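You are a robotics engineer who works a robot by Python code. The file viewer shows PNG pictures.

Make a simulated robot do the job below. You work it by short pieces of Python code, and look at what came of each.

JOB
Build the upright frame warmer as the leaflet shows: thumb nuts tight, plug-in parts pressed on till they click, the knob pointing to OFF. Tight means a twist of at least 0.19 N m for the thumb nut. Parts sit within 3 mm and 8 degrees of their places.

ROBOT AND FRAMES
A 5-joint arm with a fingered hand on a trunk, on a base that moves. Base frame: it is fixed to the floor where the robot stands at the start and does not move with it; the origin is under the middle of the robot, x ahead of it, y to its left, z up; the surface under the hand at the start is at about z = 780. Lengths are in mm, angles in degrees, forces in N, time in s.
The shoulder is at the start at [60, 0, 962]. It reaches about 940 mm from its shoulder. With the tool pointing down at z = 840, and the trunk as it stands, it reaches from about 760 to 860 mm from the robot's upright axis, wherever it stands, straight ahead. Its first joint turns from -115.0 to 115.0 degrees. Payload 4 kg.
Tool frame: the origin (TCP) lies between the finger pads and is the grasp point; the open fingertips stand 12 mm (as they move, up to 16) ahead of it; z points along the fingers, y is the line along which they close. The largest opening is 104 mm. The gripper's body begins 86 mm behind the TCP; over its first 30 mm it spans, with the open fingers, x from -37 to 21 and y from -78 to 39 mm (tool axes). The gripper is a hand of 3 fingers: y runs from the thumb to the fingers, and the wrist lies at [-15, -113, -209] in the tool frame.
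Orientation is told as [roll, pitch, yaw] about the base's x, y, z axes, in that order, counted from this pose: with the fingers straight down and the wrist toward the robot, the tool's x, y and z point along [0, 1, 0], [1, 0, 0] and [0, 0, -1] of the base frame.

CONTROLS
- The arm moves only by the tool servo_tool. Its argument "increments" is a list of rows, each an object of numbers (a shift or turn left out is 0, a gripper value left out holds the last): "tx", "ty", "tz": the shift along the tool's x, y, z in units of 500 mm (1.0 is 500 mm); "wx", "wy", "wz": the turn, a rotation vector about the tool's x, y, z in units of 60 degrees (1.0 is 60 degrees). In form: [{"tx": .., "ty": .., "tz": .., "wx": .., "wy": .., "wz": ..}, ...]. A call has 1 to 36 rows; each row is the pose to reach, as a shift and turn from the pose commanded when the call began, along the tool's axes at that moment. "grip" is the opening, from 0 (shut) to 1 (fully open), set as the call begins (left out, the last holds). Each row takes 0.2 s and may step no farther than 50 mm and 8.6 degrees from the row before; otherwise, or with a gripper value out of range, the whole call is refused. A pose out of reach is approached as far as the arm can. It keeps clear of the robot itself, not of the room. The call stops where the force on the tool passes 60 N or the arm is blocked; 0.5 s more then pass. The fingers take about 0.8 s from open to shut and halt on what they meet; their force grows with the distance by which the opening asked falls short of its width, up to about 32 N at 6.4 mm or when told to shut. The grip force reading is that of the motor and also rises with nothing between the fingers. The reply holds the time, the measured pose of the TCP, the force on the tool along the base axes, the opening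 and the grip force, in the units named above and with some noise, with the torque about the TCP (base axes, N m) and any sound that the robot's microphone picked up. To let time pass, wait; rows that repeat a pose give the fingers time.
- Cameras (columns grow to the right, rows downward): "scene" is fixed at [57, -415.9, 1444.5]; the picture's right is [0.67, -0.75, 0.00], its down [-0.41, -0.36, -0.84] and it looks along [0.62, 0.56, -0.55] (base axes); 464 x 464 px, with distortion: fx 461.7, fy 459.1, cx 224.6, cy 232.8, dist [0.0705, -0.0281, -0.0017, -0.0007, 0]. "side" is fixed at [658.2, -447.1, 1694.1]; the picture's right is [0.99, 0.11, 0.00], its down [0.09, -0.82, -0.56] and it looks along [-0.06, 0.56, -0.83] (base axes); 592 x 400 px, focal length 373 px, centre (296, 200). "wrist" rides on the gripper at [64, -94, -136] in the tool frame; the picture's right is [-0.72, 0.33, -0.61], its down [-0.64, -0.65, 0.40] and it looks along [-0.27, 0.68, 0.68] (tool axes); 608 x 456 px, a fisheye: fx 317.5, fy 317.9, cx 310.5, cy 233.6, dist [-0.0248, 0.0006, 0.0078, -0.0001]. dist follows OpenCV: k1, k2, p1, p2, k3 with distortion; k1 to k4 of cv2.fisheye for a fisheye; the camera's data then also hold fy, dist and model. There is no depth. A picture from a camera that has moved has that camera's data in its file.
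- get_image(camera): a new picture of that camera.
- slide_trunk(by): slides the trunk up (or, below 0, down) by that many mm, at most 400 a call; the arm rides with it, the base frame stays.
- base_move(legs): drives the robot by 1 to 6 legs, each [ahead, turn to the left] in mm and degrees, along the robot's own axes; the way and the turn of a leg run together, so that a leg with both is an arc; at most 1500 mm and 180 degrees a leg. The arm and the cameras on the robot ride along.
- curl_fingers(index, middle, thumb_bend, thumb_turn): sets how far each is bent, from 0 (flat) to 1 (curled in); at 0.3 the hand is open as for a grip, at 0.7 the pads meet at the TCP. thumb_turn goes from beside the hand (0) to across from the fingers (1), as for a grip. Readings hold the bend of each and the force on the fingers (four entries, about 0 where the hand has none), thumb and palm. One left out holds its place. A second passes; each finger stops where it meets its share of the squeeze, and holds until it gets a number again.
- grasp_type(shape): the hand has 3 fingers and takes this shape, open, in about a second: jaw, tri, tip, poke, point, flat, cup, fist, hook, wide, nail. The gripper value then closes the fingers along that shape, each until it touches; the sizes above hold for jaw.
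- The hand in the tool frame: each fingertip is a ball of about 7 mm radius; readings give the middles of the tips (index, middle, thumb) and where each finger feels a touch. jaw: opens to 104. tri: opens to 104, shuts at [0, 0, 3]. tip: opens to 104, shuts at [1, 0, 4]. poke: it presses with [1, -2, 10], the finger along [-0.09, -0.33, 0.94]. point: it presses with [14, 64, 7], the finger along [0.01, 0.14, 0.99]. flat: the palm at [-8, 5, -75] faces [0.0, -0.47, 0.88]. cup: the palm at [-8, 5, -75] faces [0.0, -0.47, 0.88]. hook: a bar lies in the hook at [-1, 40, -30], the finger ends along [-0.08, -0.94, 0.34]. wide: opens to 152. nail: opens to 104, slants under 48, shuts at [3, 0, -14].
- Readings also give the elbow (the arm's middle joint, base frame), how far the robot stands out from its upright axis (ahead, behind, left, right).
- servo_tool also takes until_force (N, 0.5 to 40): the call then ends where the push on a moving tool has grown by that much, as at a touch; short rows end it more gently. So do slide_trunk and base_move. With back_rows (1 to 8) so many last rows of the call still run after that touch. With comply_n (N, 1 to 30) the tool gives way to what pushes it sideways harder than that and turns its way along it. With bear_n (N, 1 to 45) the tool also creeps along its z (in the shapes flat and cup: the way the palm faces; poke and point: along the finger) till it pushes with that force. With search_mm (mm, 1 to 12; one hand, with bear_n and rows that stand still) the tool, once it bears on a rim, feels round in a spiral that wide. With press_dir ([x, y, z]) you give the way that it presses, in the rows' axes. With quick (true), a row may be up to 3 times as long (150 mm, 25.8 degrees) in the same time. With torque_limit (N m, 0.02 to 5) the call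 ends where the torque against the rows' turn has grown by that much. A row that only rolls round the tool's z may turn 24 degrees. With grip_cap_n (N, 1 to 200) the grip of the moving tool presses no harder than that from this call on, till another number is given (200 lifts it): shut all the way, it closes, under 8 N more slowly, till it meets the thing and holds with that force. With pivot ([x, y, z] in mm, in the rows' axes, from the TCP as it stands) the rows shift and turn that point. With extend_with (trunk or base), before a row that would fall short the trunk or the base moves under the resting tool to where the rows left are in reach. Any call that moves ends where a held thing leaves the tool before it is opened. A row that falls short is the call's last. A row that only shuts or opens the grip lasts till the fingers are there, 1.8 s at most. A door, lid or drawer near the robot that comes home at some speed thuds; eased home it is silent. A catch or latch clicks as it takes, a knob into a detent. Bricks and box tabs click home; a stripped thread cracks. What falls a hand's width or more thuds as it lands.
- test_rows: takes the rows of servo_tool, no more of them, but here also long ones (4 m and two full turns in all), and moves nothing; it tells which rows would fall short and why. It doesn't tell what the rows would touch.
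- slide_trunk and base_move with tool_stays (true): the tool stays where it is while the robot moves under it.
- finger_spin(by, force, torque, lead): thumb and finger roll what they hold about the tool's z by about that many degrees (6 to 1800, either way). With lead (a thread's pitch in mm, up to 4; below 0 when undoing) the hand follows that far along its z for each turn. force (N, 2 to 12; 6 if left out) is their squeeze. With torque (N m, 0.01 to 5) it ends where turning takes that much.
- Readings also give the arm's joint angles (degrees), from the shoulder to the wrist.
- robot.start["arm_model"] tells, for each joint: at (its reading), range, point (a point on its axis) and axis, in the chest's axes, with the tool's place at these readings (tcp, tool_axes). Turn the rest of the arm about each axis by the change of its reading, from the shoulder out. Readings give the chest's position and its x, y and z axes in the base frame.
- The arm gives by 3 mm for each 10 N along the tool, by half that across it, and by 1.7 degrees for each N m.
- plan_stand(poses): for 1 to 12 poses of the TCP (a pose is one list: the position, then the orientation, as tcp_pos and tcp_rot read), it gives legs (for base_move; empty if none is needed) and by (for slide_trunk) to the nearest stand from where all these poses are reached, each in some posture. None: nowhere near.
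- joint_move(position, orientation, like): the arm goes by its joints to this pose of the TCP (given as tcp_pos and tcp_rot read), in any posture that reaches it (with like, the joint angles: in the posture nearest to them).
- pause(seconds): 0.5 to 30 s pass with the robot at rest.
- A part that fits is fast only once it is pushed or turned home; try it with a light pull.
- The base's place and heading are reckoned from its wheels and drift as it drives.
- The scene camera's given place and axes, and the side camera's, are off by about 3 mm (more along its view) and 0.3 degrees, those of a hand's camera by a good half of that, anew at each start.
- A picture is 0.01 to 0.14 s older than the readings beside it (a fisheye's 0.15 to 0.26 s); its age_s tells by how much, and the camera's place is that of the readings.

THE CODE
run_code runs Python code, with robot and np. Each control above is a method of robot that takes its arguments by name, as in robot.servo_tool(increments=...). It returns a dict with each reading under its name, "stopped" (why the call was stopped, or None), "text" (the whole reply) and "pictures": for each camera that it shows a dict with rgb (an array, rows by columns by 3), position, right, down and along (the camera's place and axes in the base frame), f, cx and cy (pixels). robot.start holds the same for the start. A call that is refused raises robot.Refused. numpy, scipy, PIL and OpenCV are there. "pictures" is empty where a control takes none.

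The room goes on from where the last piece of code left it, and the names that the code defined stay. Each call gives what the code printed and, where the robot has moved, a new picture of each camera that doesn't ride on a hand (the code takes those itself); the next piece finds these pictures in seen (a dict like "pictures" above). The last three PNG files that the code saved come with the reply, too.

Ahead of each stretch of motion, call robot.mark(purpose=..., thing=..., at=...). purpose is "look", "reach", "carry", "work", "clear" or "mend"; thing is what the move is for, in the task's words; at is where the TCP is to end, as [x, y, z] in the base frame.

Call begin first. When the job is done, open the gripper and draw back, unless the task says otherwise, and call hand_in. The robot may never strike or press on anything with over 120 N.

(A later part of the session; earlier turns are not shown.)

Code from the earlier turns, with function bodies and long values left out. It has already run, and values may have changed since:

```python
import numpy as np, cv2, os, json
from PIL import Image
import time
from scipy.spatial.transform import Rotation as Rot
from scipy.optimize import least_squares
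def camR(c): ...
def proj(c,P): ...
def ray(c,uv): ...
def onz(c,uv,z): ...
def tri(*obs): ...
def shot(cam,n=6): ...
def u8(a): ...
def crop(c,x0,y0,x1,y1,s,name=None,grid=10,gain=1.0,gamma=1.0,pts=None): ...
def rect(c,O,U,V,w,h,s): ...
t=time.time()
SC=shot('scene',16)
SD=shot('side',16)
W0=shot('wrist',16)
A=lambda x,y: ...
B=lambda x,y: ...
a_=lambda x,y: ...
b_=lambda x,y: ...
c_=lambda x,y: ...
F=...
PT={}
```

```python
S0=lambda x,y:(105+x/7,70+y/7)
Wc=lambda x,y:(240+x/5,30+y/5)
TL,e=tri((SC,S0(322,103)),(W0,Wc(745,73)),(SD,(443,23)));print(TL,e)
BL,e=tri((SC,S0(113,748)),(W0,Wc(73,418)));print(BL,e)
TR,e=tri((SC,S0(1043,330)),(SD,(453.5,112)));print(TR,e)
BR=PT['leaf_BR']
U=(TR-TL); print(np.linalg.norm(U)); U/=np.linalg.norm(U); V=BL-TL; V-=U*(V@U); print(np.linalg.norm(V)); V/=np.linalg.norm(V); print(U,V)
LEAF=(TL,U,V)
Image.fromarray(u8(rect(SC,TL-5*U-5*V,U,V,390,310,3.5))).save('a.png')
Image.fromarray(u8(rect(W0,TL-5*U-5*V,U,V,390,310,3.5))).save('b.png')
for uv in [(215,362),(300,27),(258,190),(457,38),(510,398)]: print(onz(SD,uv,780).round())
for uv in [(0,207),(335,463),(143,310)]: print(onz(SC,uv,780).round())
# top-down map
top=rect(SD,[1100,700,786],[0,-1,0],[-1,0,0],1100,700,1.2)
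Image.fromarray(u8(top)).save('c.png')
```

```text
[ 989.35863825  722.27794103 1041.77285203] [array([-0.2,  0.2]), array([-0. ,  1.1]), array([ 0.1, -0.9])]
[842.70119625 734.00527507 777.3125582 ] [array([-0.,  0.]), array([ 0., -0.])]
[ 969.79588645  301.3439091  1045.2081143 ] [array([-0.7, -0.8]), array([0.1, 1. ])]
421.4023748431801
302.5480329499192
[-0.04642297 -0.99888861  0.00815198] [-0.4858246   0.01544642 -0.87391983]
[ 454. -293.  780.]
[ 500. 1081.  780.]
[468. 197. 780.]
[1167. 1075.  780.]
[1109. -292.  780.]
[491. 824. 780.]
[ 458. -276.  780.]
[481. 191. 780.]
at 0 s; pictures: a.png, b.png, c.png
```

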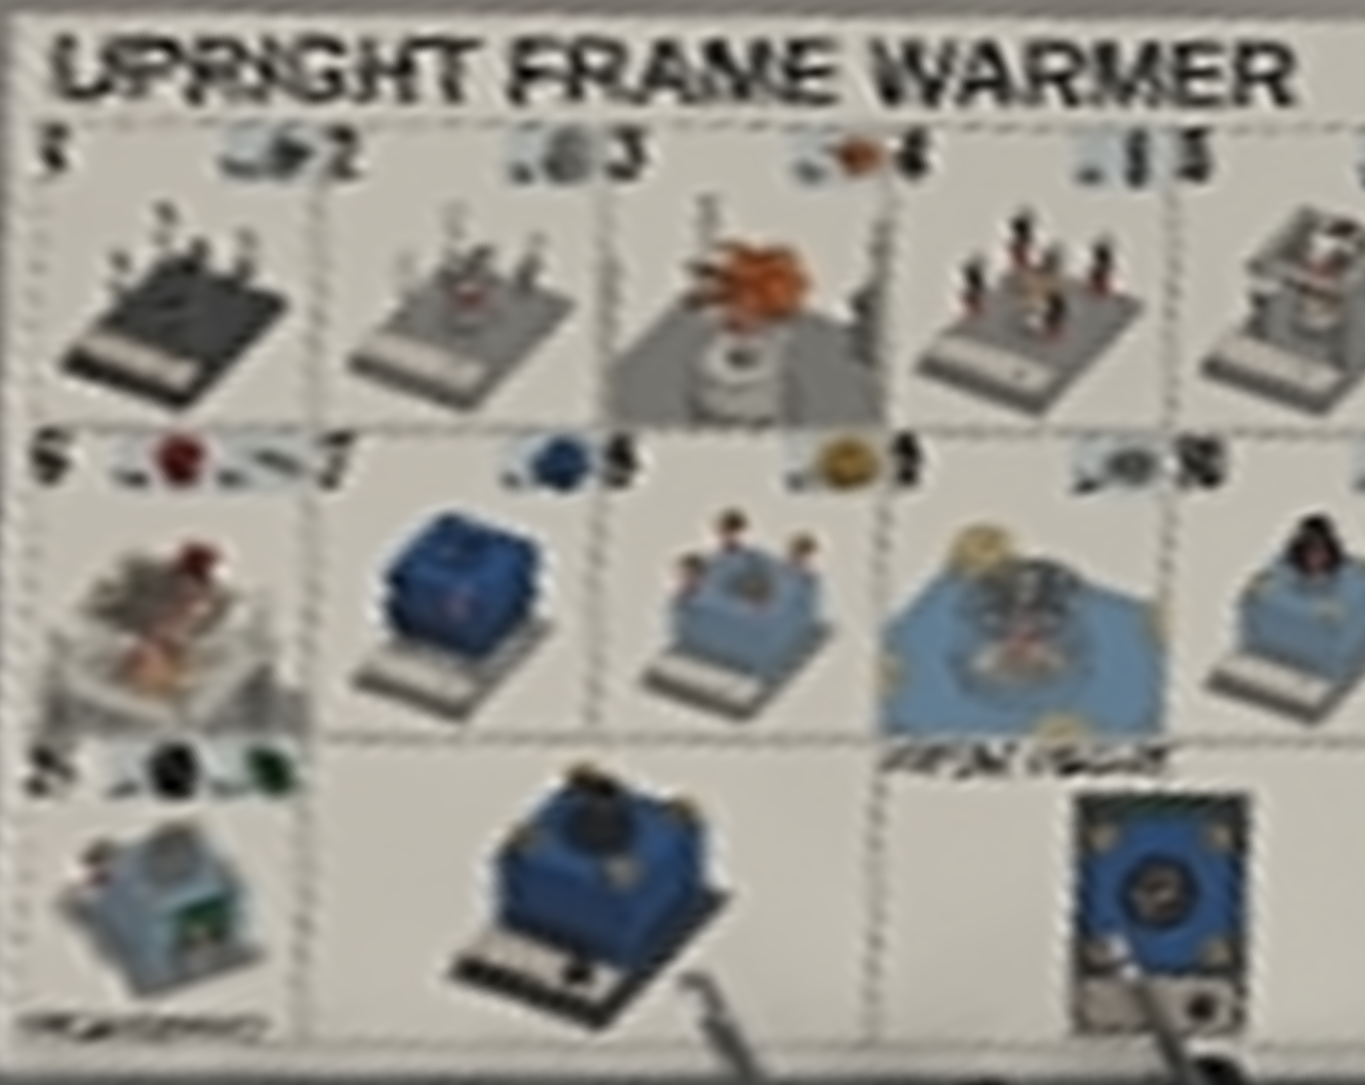

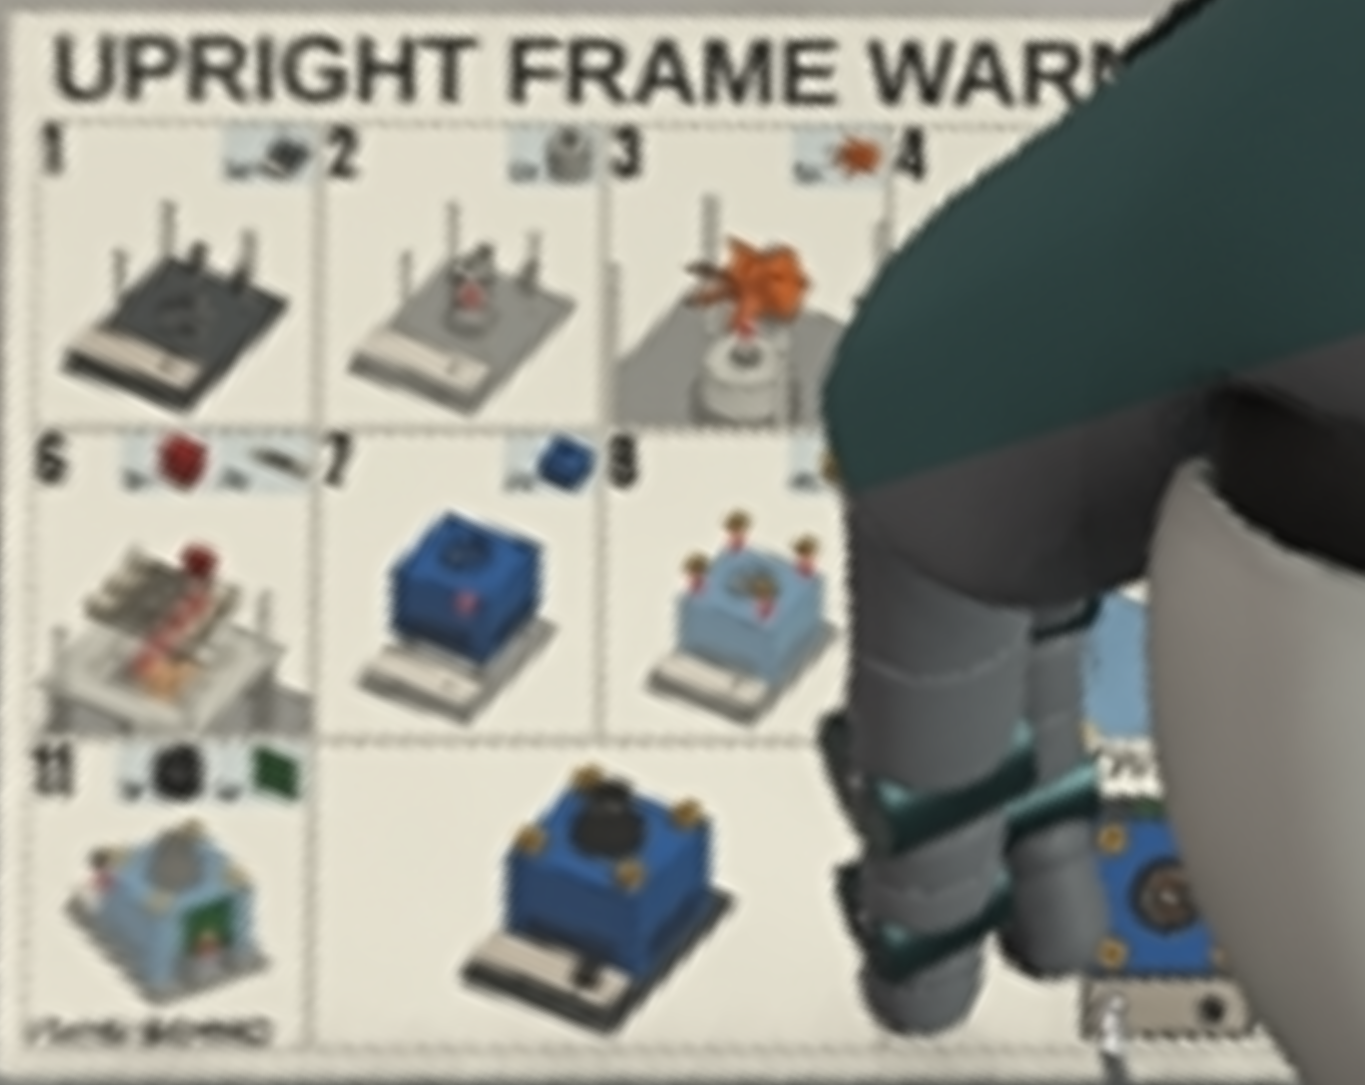

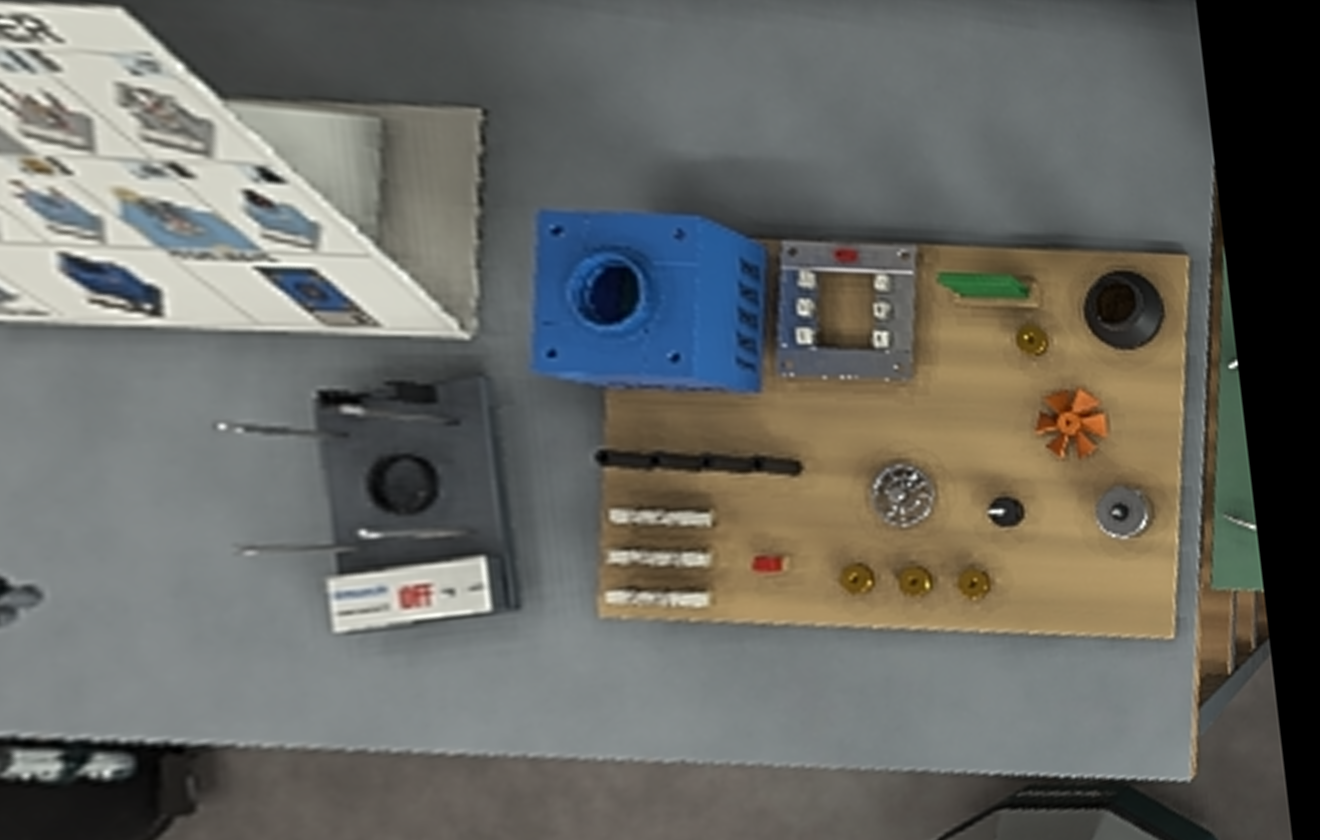

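```python
AM=robot.start['arm_model']
R0=np.array([[0,1,0],[1,0,0],[0,0,-1.]]).T
def rpy2R(r): return Rot.from_euler('xyz',r,degrees=True).as_matrix()@R0
def R2rpy(R): return Rot.from_matrix(R@R0.T).as_euler('xyz',degrees=True)
def fk(q):
    R=np.eye(3); t=np.zeros(3)
    for i in range(7):
        ax=np.array(AM['axis'][i],float)
        if np.linalg.norm(ax)<.5: continue
        ax/=np.linalg.norm(ax); p=np.array(AM['point'][i]); Ri=Rot.from_rotvec(ax*np.radians(q[i]-AM['at'][i])).as_matrix()
        t=t+R@(p-Ri@p); R=R@Ri
    return R@np.array(AM['tcp'])+t, R@np.array(AM['tool_axes']).T
print(rpy2R(robot.start['tcp_rot']).T.round(3))
print('leg foot',onz(SC,(29,343),0).round())
for z in (200,300,400,500): print('shelf',z,onz(SC,(8,295),z).round(),onz(SC,(165,463),z).round())
for z in (150,250,350): print('base rim',z,[onz(SD,uv,z).round() for uv in [(222,300),(210,262),(185,370),(150,381),(160,247)]])
crop(SC,0,190,260,464,4.5,'a.png',grid=20,gamma=0.7)
crop(SD,0,100,300,400,4,'b.png',grid=20,gamma=0.7)
```

```text
[[-0.569  0.822  0.005]
 [ 0.822  0.569  0.   ]
 [-0.003  0.004 -1.   ]]
leg foot [ 540. 1101.    0.]
shelf 200 [ 551. 1196.  200.] [494. 196. 200.]
shelf 300 [ 511. 1066.  300.] [459. 147. 300.]
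shelf 400 [472. 937. 400.] [424.  97. 400.]
shelf 500 [432. 807. 500.] [389.  48. 500.]
base rim 150 [array([285.,  56., 150.]), array([191., 222., 150.]), array([ 206., -228.,  150.]), array([  86., -281.,  150.]), array([-56., 269., 150.])]
base rim 250 [array([309.,  24., 250.]), array([222., 179., 250.]), array([ 235., -243.,  250.]), array([ 123., -292.,  250.]), array([-10., 223., 250.])]
base rim 350 [array([333.,  -9., 350.]), array([252., 135., 350.]), array([ 265., -257.,  350.]), array([ 160., -302.,  350.]), array([ 36., 177., 350.])]
at 0 s; pictures: a.png, b.png
```

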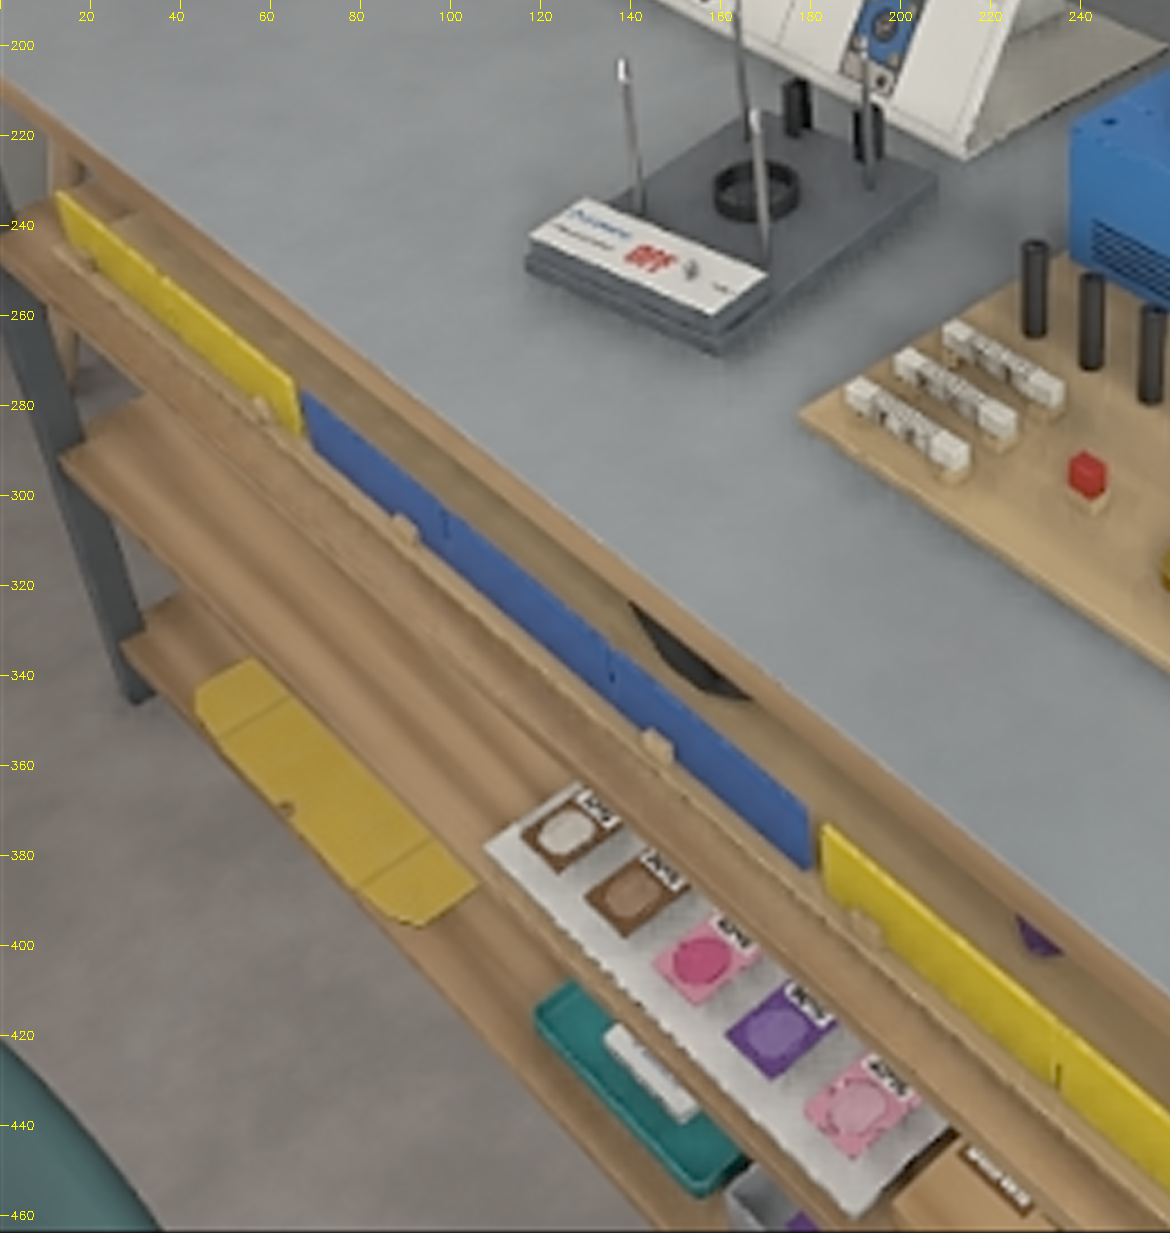

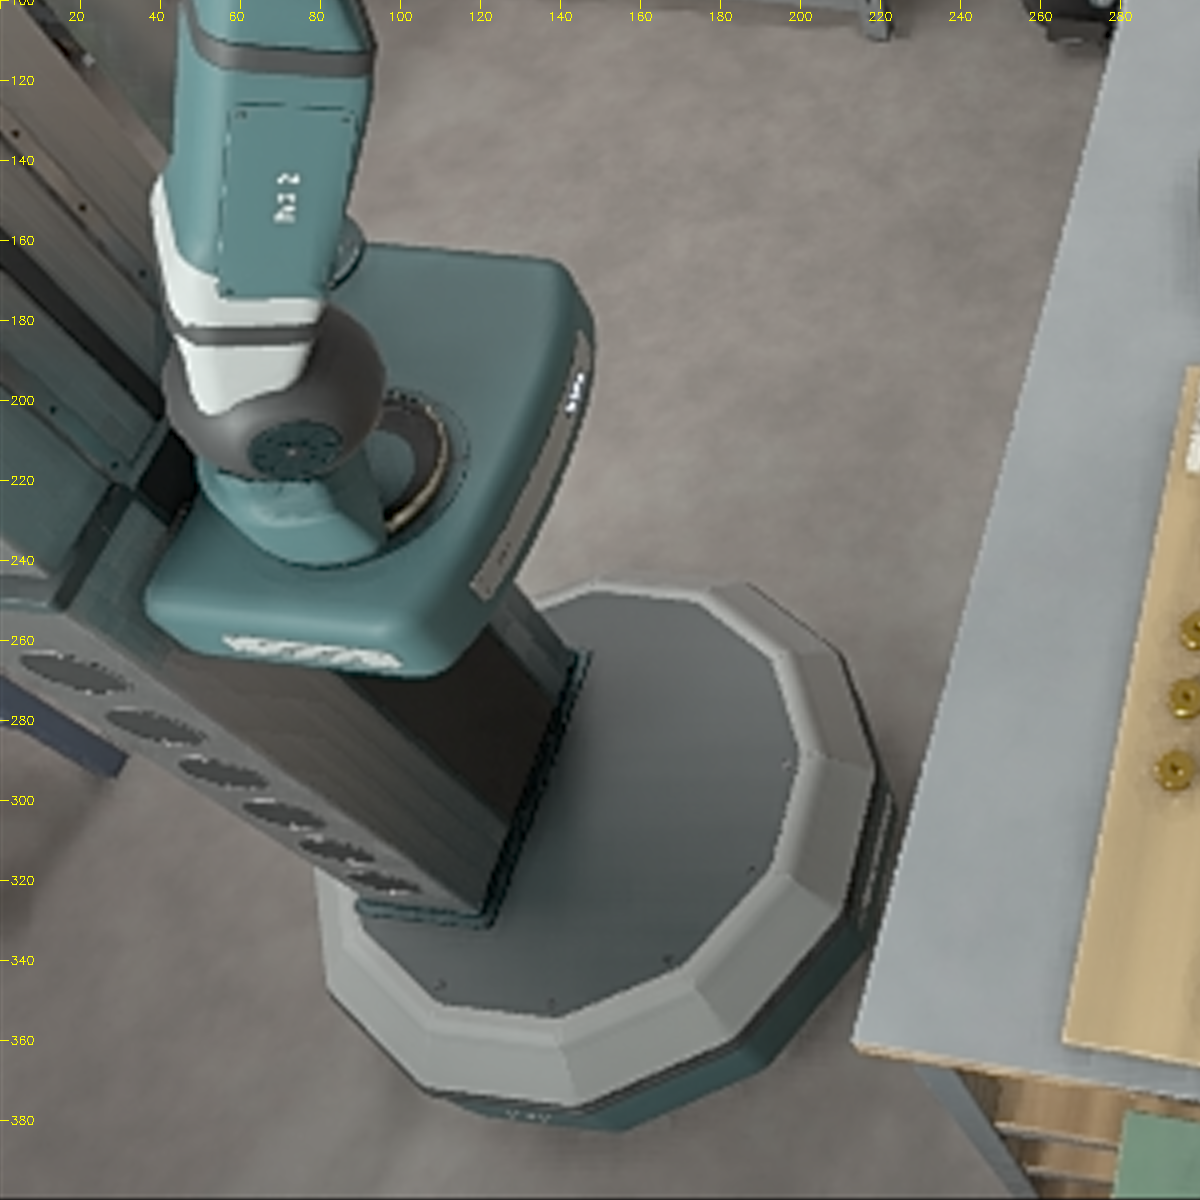

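```python
ps=[robot.get_image(camera='wrist')['pictures']['wrist'] for _ in range(4)]
for p in ps: print(p['position'],p['along'],p['age_s'])
last=robot.start
LOG=[]
def show(r,extra=()):
    ks=['stopped','time','tcp_pos','tcp_rot','contact_force','ft_torque','gripper_width','grip_force']+list(extra)
    print(' | '.join(f"{k}={r.get(k)}" for k in ks))
    known=('time','tcp_pos','tcp_rot','contact_force','ft_torque','gripper_width','grip_force','shape','bend','finger forces','fingertips','joint angles','elbow','trunk travel','robot x, y','stands out','chest position','chest axes')
    for l in r['text'].split('\n'):
        if l.strip() and not l.startswith(known): print('   >',l)
def call(name,**kw):
    global last
    r=getattr(robot,name)(**kw); last=r; LOG.append((name,kw,{k:v for k,v in r.items() if k!='pictures'})); return r
def pose(): return np.array(last['tcp_pos'],float), rpy2R(last['tcp_rot'])
def shoulder():
    return np.array(last['chest position'],float)+60*np.array(last['chest axes'][0],float)
def natyaw(P,S=None):
    S=shoulder() if S is None else S
    d=np.asarray(P,float)[:2]-S[:2]
    return np.degrees(np.arctan2(d[1],d[0])-np.arcsin(15/np.linalg.norm(d)))
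print(natyaw(last['tcp_pos']),shoulder())
# plan legs: turn in place, back up straight, ease round on an arc
def simlegs(x,y,h,legs):
    for a,t in legs:
        hm=np.radians(h+t/2); L=a*np.sinc(t/360); x+=L*np.cos(hm); y+=L*np.sin(hm); h+=t
    return x,y,h
x0,y0,h0=last['robot x, y, heading']
f=lambda p:np.array(simlegs(x0,y0,h0,[[0,p[0]],[p[1],0],[-90,p[2]]]))-[98,311,-91]
s=least_squares(f,[-106,-240,15]).x; legs=[[0,round(s[0],1)],[round(s[1],1),0],[-90,round(s[2],1)]]; print(legs)
robot.mark(purpose='reach',thing='motor',at=[673,-241,812])
r=call('base_move',legs=legs); show(r,['robot x, y, heading','joint angles','chest position','chest axes','stands out'])
r=call('slide_trunk',by=70); show(r,['robot x, y, heading','joint angles','chest position','chest axes'])
W1=shot('wrist',6); crop(W1,0,0,608,456,2,'a.png',grid=50)
```

```text
[ 447.8  368.9 1156.4] [ 0.7134  0.1691 -0.68  ] 0.19
[ 447.8  368.9 1156.4] [ 0.7134  0.1691 -0.68  ] 0.19
[ 447.8  368.9 1156.4] [ 0.7134  0.1691 -0.68  ] 0.19
[ 447.8  368.9 1156.4] [ 0.7134  0.1691 -0.68  ] 0.19
34.89712298957716 [6.010e+01 5.000e-01 9.621e+02]
[[0, np.float64(-108.9)], [np.float64(-234.5), 0], [-90, np.float64(18.0)]]
stopped=None | time=7.5 | tcp_pos=[455.5, -257.0, 1019.0] | tcp_rot=[0.2, 0.1, -55.9] | contact_force=[-1.0, -0.3, 0.2] | ft_torque=[-0.02, -0.01, -0.05] | gripper_width=103.8 | grip_force=0.0 | robot x, y, heading=[86.6, 308.3, -90.6] | joint angles=[-34.9, 20.8, 0.0, 81.3, 0.0, 40.9, 0.4] | chest position=[92.1, 307.5, 961.9] | chest axes=[[-0.0098, -1.0, 0.0003], [1.0, -0.0098, -0.0002], [0.0003, 0.0003, 1.0]] | stands out=[636.0, 286.0, 419.0, 326.0]
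stopped=None | time=8.9 | tcp_pos=[453.8, -258.5, 1090.2] | tcp_rot=[0.2, 0.1, -55.9] | contact_force=[-0.3, -0.7, -0.6] | ft_torque=[-0.01, 0.03, -0.01] | gripper_width=103.8 | grip_force=0.0 | robot x, y, heading=[86.6, 308.3, -90.6] | joint angles=[-34.9, 20.8, 0.0, 81.4, 0.0, 40.8, 0.4] | chest position=[90.2, 308.1, 1032.0] | chest axes=[[-0.0098, -1.0, -0.0001], [1.0, -0.0098, -0.0003], [0.0003, -0.0001, 1.0]]
at 9 s; pictures: scene, side, a.png
```

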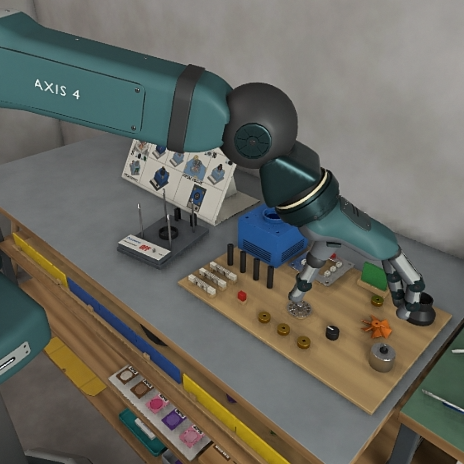

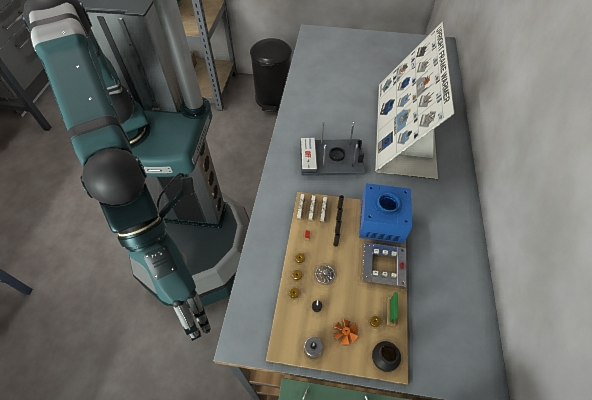

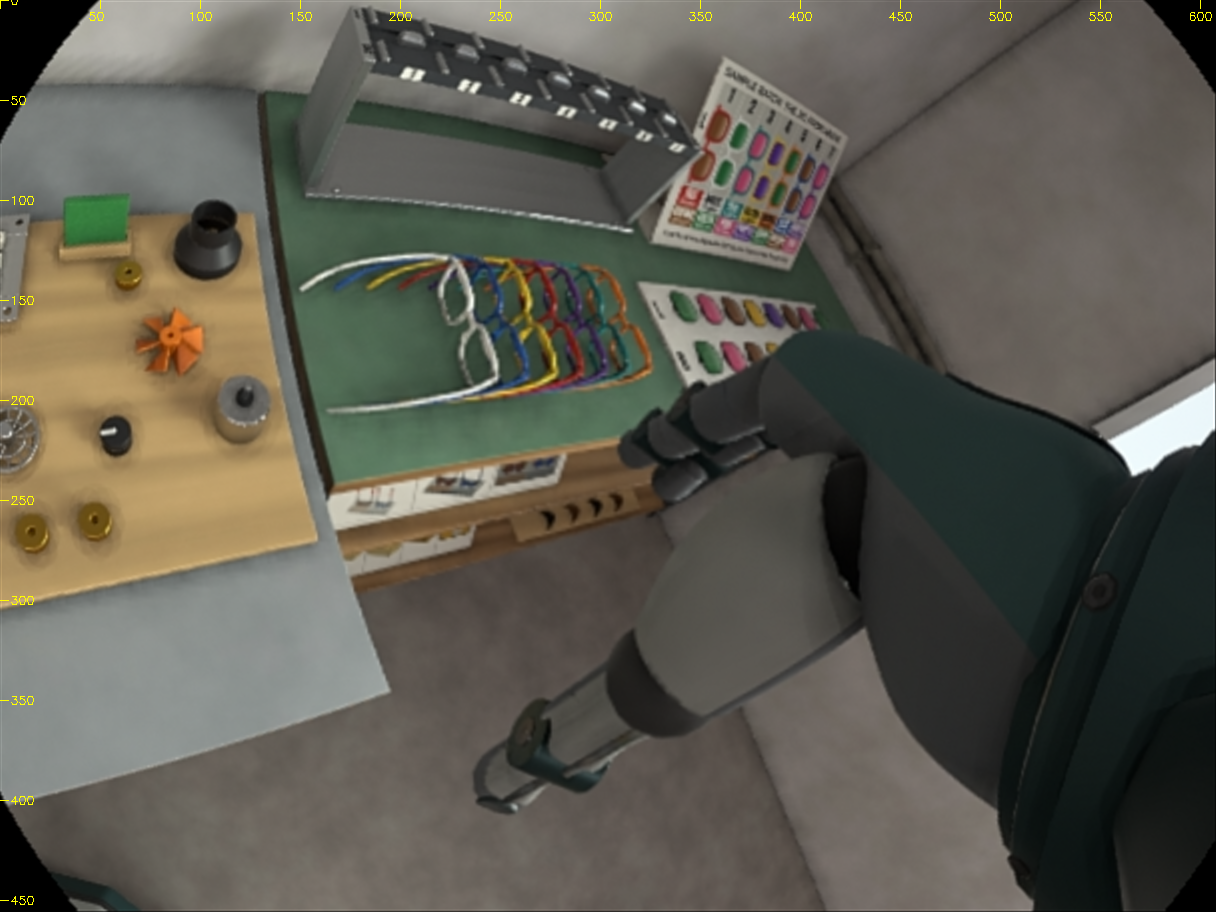

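```python
crop(W1,0,80,170,290,6,'a.png',pts=[PT[k] for k in PT])
crop(W0,170,230,470,456,4,'b.png',pts=[PT[k] for k in PT])
p,R=pose()
print('hand-eye',R.T@(W1['position']-p),(camR(W1)@R).round(4))
p0,R0_=np.array(robot.start['tcp_pos']),rpy2R(robot.start['tcp_rot'])
print('hand-eye',R0_.T@(W0['position']-p0),(camR(W0)@R0_).round(4))
tips=p+np.array(last['fingertips'])@R.T
a=crop(seen['scene'],270,220,450,340,5,pts=tips); b=crop(seen['side'],150,270,240,350,7.5,pts=tips)
Image.fromarray(np.hstack([a,b])).save('c.png')
```

```text
hand-eye [  65.51321403  -93.98710829 -133.90829796] [[-0.7196  0.3242 -0.6142]
 [-0.64   -0.6527  0.4055]
 [-0.2694  0.6848  0.6772]]
hand-eye [  65.7382494   -94.60984772 -136.15766332] [[-0.7199  0.3245 -0.6136]
 [-0.6391 -0.6547  0.4038]
 [-0.2707  0.6828  0.6786]]
at 9 s; pictures: a.png, b.png, c.png
```

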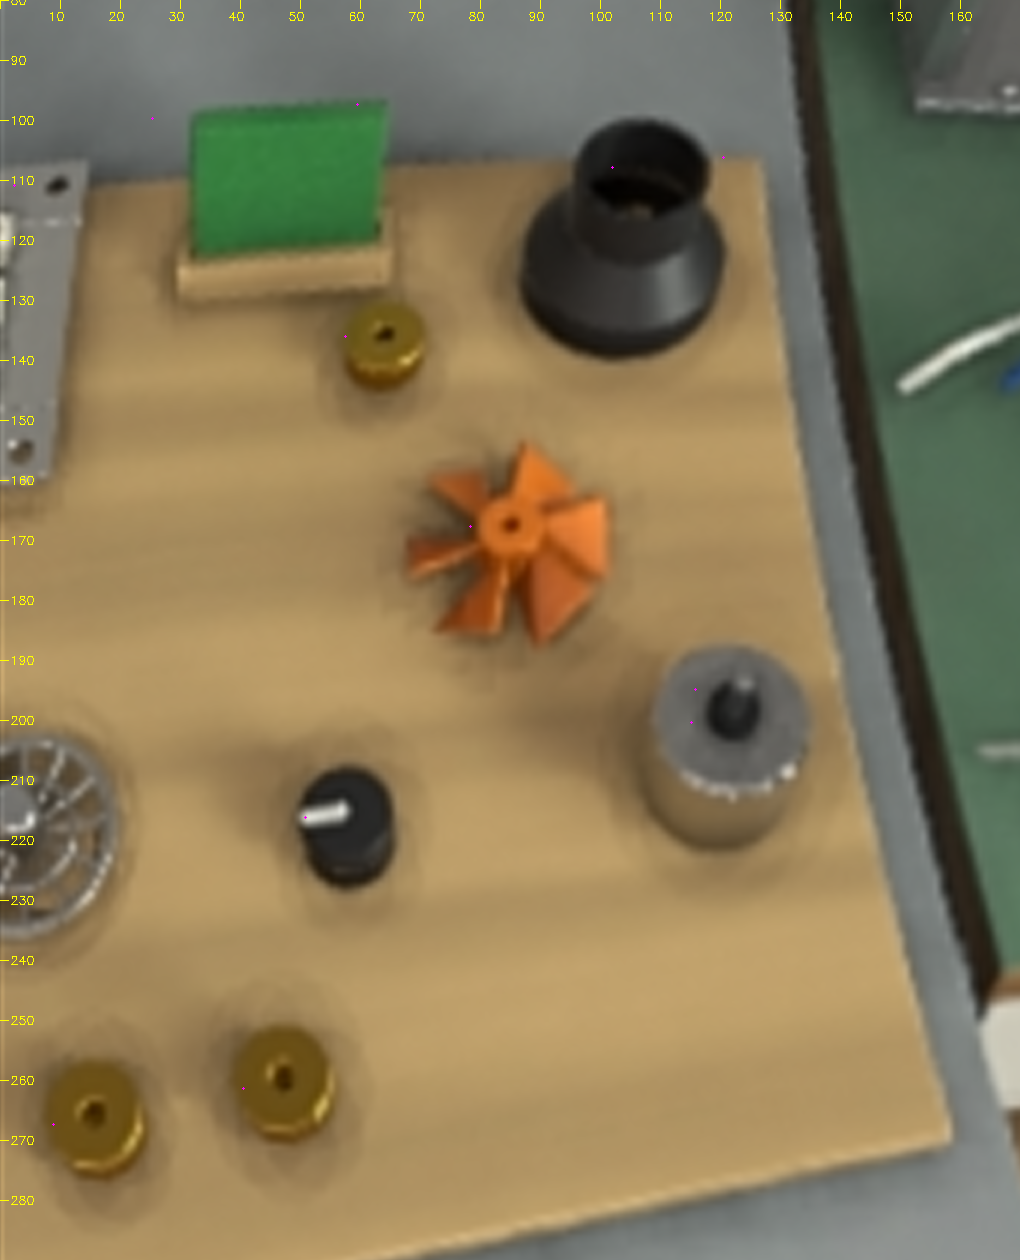

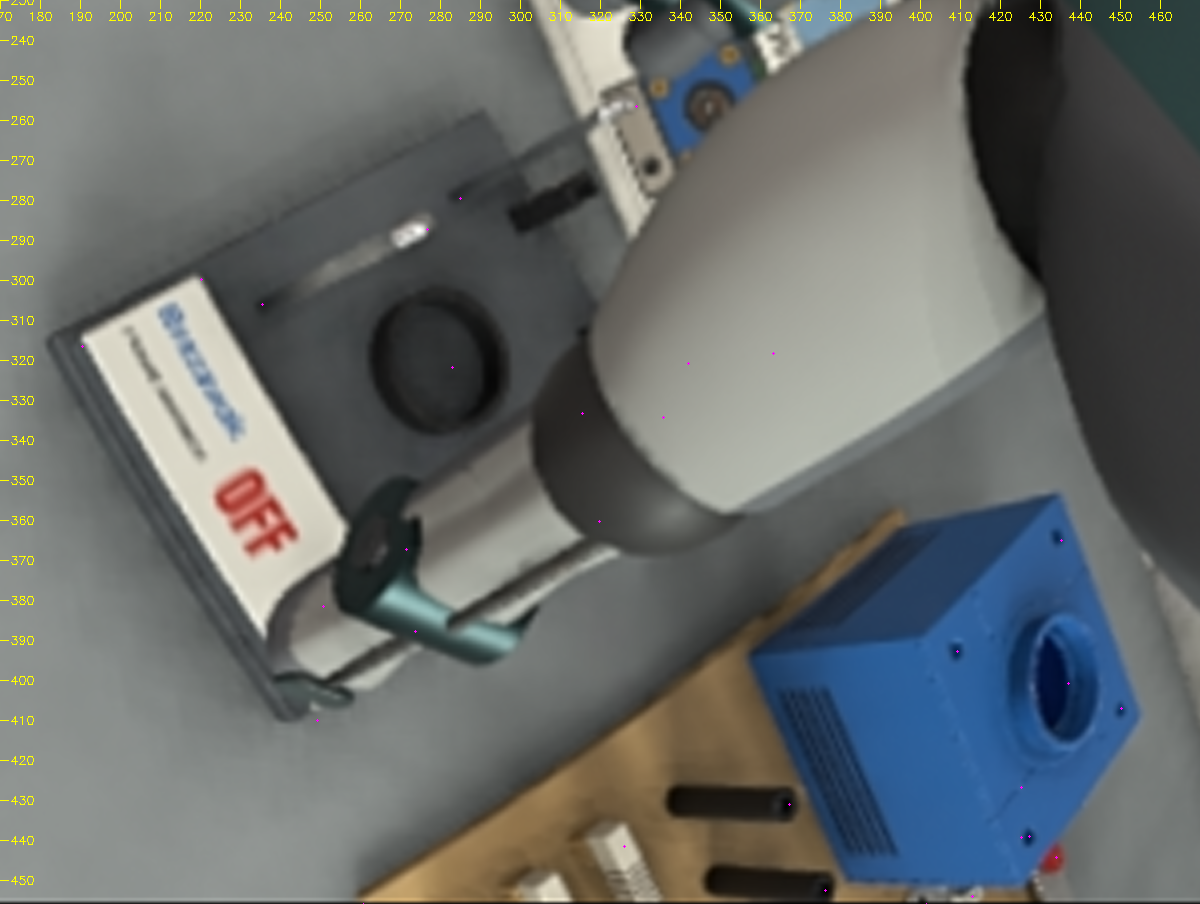

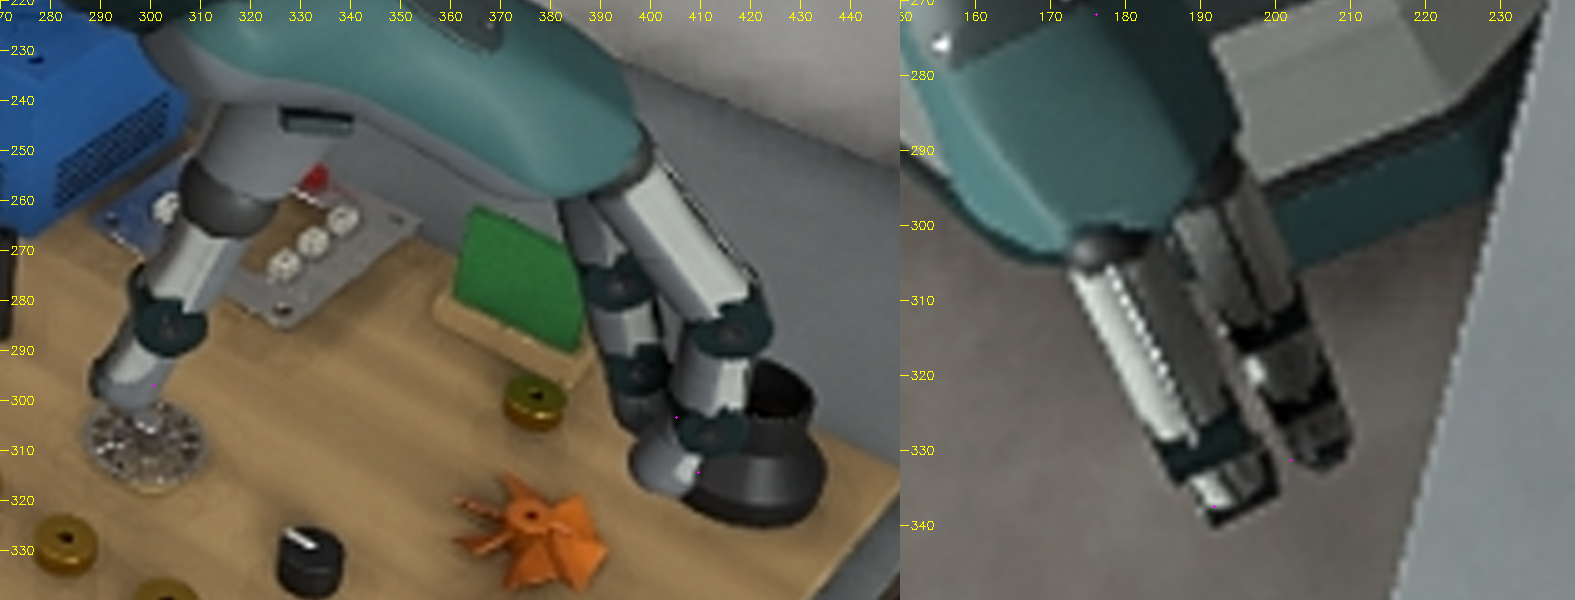

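```python
obsW1={'nut2':(15.8,265.5),'nut3':(47.3,259.6),'nut4':(64.1,135.6),'fan':(85.2,167.4),'knob':(57.5,215),'p_BR':(9.6,110.8),'p_FR':(3.6,155),'motor_top':(122,200.3)}
def T2(p,P,c=(700,100)):
    P=np.array(P,float); a=np.radians(p[2]); d=P[...,:2]-c
    out=P.copy(); out[...,0]=c[0]+np.cos(a)*d[...,0]-np.sin(a)*d[...,1]+p[0]; out[...,1]=c[1]+np.sin(a)*d[...,0]+np.cos(a)*d[...,1]+p[1]
    if len(p)>3: out[...,2]+=p[3]
    return out
f=lambda p:np.concatenate([proj(W1,T2(p,PT[k]))-np.array(uv) for k,uv in obsW1.items()]+[[p[3]*0.3]])
s=least_squares(f,[0,0,0,0]); D1=s.x; print(D1.round(2),s.fun.round(1))
print('motor',T2(D1,PT['motor_top']).round(1),'ring',T2(D1,PT['ring']).round(1))

def smooth_path(pts,rad=60):
    pts=[np.asarray(p,float) for p in pts]; out=[pts[0]]
    for i in range(1,len(pts)-1):
        a,b,c=pts[i-1],pts[i],pts[i+1]; la,lc=np.linalg.norm(b-a),np.linalg.norm(c-b)
        ra=min(rad,la*(0.5 if i>1 else 0.7)); rc=min(rad,lc*(0.5 if i<len(pts)-2 else 0.7))
        p0=b+(a-b)*ra/max(la,1e-6); p2=b+(c-b)*rc/max(lc,1e-6)
        for t in np.linspace(0,1,12): out.append((1-t)**2*p0+2*t*(1-t)*b+t*t*p2)
    out.append(pts[-1]); return np.array(out)
def sample(path,vmax,acc,v0=0,v1=0):
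    s=np.r_[0,np.cumsum(np.linalg.norm(np.diff(path,axis=0),axis=1))]; L=s[-1]
    ss=np.linspace(0,L,400); mid=(ss[1:]+ss[:-1])/2
    v=np.minimum(vmax,np.minimum(np.sqrt(v0**2+2*acc*mid),np.sqrt(v1**2+2*acc*(L-mid))))
    t=np.r_[0,np.cumsum(np.diff(ss)/np.maximum(v,1e-6))]; n=max(1,int(np.ceil(t[-1])))
    si=np.interp(np.arange(1,n+1)/n*t[-1],t,ss)
    return np.stack([np.interp(si,s,path[:,k]) for k in range(3)],1), si/max(L,1e-9)
def row(p0,R0_,p,R):
    d=R0_.T@(p-p0)/500; w=np.degrees(Rot.from_matrix(R0_.T@R).as_rotvec())/60
    return dict(tx=float(d[0]),ty=float(d[1]),tz=float(d[2]),wx=float(w[0]),wy=float(w[1]),wz=float(w[2]))
def natR(P,S=None): return rpy2R([0,0,natyaw(P,S)])
def rows_to(way,vmax=44,acc=18,rad=60,Rf=None):
    p0,Rc=pose(); P,fr=sample(smooth_path([p0]+list(way),rad),vmax,acc)
    Rf=Rf or natR
    e=Rot.from_matrix(Rc@Rf(p0).T).as_rotvec()   # present deviation is blended out
    return [row(p0,Rc,p,Rot.from_rotvec(e*(1-f)).as_matrix()@Rf(p)) for p,f in zip(P,fr)]
def go(way,vmax=44,acc=18,rad=60,Rf=None,extra=(),**kw):
    rows=rows_to(way,vmax,acc,rad,Rf)
    r=call('servo_tool',increments=rows,**kw); show(r,extra); return r
PIC={}
def wshot(name,n=5):
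    c=shot('wrist',n); c['tcp']=pose(); c['tips']=np.array(last['fingertips']); c['base']=last['robot x, y, heading']; PIC[name]=c
    p,R=pose(); print(name,'hand-eye',(R.T@(c['position']-p)).round(2)); return c
M=T2(D1,PT['motor_top'])
rows=rows_to([[M[0]-20,M[1],960],[M[0],M[1],885]])
print(len(rows),robot.test_rows(increments=rows)['text'])
```

```text
[  2.78 -11.26  -0.57  -1.99] [ 0.  -0.1  0.1  0.1  0.3  0.3  0.   0.2  0.4  0.1 -0.2 -0.5 -0.8 -0.4
  0.  -0.  -0.6]
motor [ 672.5 -252.4  813.9] ring [701.1 336.8 804. ]
10 every row is in reach
fingertips at the last pose, as now bent (base frame): [[721.0, -286.0, 882.0], [710.0, -300.0, 881.0], [630.0, -213.0, 882.0]]
at 9 s; pictures: scene, side
```

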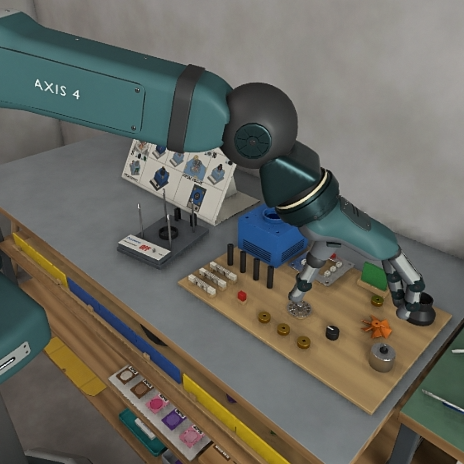

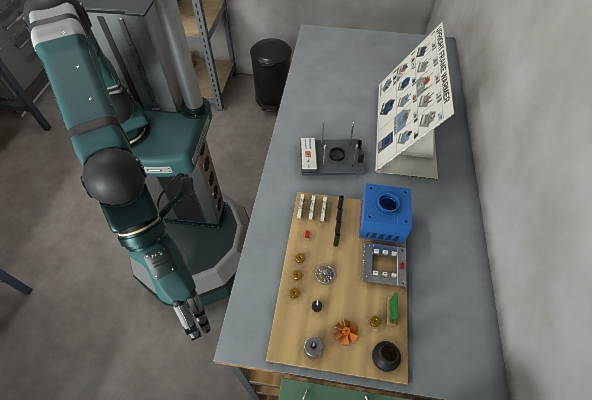

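```python
robot.mark(purpose='reach',thing='motor',at=[672,-252,812])
r=go([[M[0]-20,M[1],960],[M[0],M[1],880]],grip=0.66,extra=['fingertips','chest position','joint angles'])
W=wshot('m_hover'); crop(W,0,0,608,456,2,'a.png',grid=50,pts=[T2(D1,PT[k]) for k in PT])
```

```text
stopped=None | time=11.4 | tcp_pos=[673.6, -253.0, 879.5] | tcp_rot=[0.1, 0.1, -41.9] | contact_force=[0.1, 0.2, 0.1] | ft_torque=[0.01, 0.01, -0.02] | gripper_width=67.9 | grip_force=0.0 | fingertips=[[5.4, 41.3, 3.8], [-11.3, 40.4, 4.3], [-0.1, -42.7, 2.8]] | chest position=[90.1, 308.3, 1031.9] | joint angles=[-48.8, 58.9, 0.0, 51.3, 0.0, 32.8, 0.1]
   > joints allow a turn about the tool's z of: [0.0, 0.0]
m_hover hand-eye [  64.67  -94.33 -135.32]
at 11 s; pictures: scene, side, a.png
```

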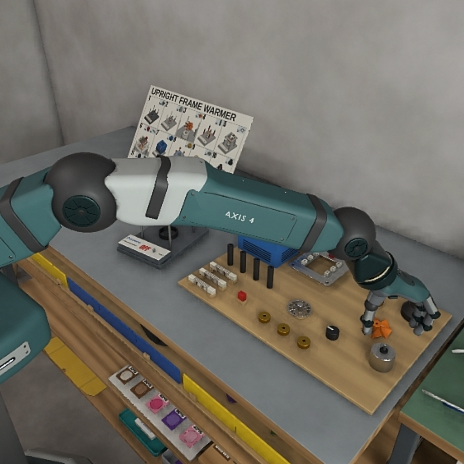

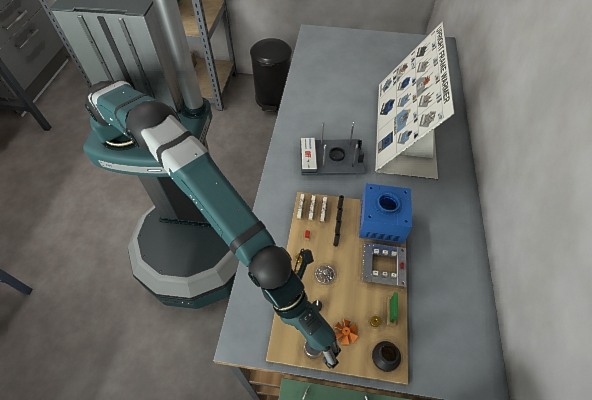

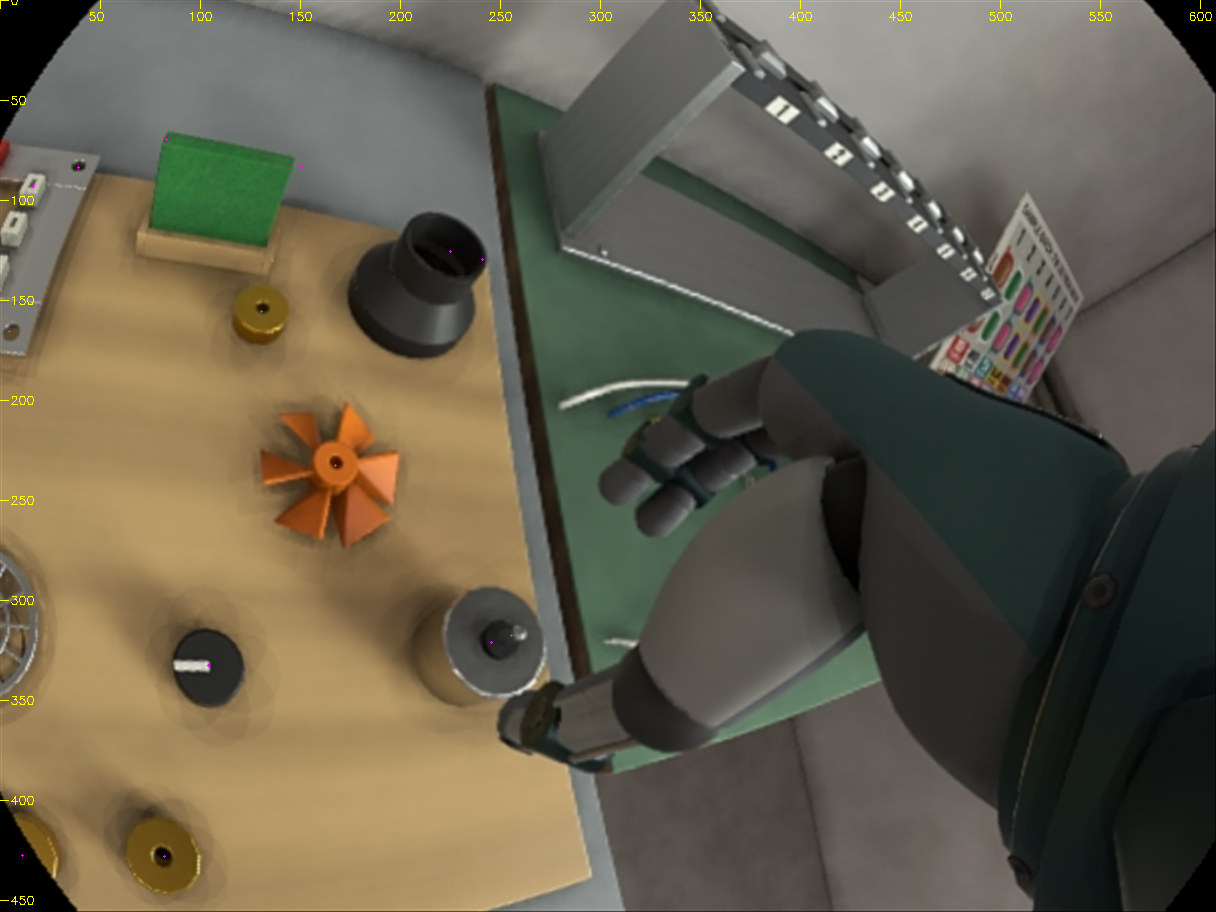

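```python
def samp(c,uv):
    uv=np.asarray(uv,np.float32); return cv2.remap(np.asarray(c['rgb'],np.float32),uv[...,0],uv[...,1],cv2.INTER_CUBIC)
def edge_pts(c,P,Pn,rng=2.5,sign=0,minc=4):
    # P: 3D points on an edge, Pn: points displaced along the edge. returns edge points, normals, strength
    uv=proj(c,P); t=proj(c,Pn)-uv; t/=np.linalg.norm(t,axis=1,keepdims=True); n=np.stack([t[:,1],-t[:,0]],1)
    s=np.arange(-rng-0.5,rng+0.51,0.125)
    I=np.mean([samp(c,uv[:,None]+s[None,:,None]*n[:,None]+k*t[:,None]) for k in (-0.7,0,0.7)],0)
    g=I[:,8:]-I[:,:-8]; sm=s[4:-4]
    G=np.linalg.norm(g,axis=2)/1.732 if sign==0 else sign*g.mean(2)
    i=G.argmax(1); ok=(i>0)&(i<len(sm)-1)&(G.max(1)>minc)
    off=np.zeros(len(i))
    for j in range(len(i)):
        w=np.clip(G[j]-0.7*G[j,i[j]],0,None)*(np.abs(sm-sm[i[j]])<1.2); off[j]=(w*sm).sum()/max(w.sum(),1e-9)
    return uv+off[:,None]*n,n,ok
def circ(C,r,a): a=np.radians(a); return np.stack([C[0]+r*np.cos(a),C[1]+r*np.sin(a),np.full(len(a),C[2])],1)
def fit_circle(views,C,r,fix=(),rng=2.5,it=4,verbose=True):
    # views: list of (cam, angles[, sign])
    p=np.array([C[0],C[1],C[2],r],float); free=[i for i in range(4) if 'xyzr'[i] not in fix]
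    for k in range(it):
        E=[]
        for v in views:
            c,a=v[0],np.asarray(v[1],float); e,n,ok=edge_pts(c,circ(p,p[3],a),circ(p,p[3],a+1),rng if k<2 else min(rng,1.5),v[2] if len(v)>2 else 0); E.append((c,a[ok],e[ok],n[ok]))
        def f(x):
            q=p.copy(); q[free]=x
            return np.concatenate([((proj(c,circ(q,q[3],a))-e)*n).sum(1) for c,a,e,n in E])
        s=least_squares(f,p[free],loss='soft_l1',f_scale=0.25); p[free]=s.x
    if verbose: print('circle',p.round(2),'n',len(s.fun),'med',np.median(np.abs(s.fun)).round(2))
    return p
ALL=np.arange(0,360,6)
def zoom(c,P,half=40,s=8,name=None,pts=None,**kw):
    u,v=proj(c,np.asarray(P,float)[:3]); u=int(u);v=int(v); return crop(c,u-half,v-half,u+half,v+half,s,name,pts=pts,**kw)
def save(name,*ims):
    h=max(i.shape[0] for i in ims); Image.fromarray(np.hstack([np.pad(i,((0,h-i.shape[0]),(0,0),(0,0))) for i in ims])).save(name)
W=PIC['m_hover']
mp=fit_circle([(W,np.arange(-150,90,6)),(W1,ALL)],[672.5,-252.4,814],18.5)
save('a.png',zoom(W,M,45,8,pts=circ(mp,mp[3],ALL),gamma=0.8),zoom(W1,M,25,14,pts=circ(mp,mp[3],ALL)))
save('b.png',zoom(W,T2(D1,PT['fan']),45,8),zoom(W,T2(D1,PT['knob']),30,12,gamma=0.6))
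crop(W,0,50,260,190,5,'c.png',gamma=0.7)
```

```text
circle [ 672.65 -251.94  818.59   19.43] n 91 med 0.31
at 11 s; pictures: a.png, b.png, c.png
```

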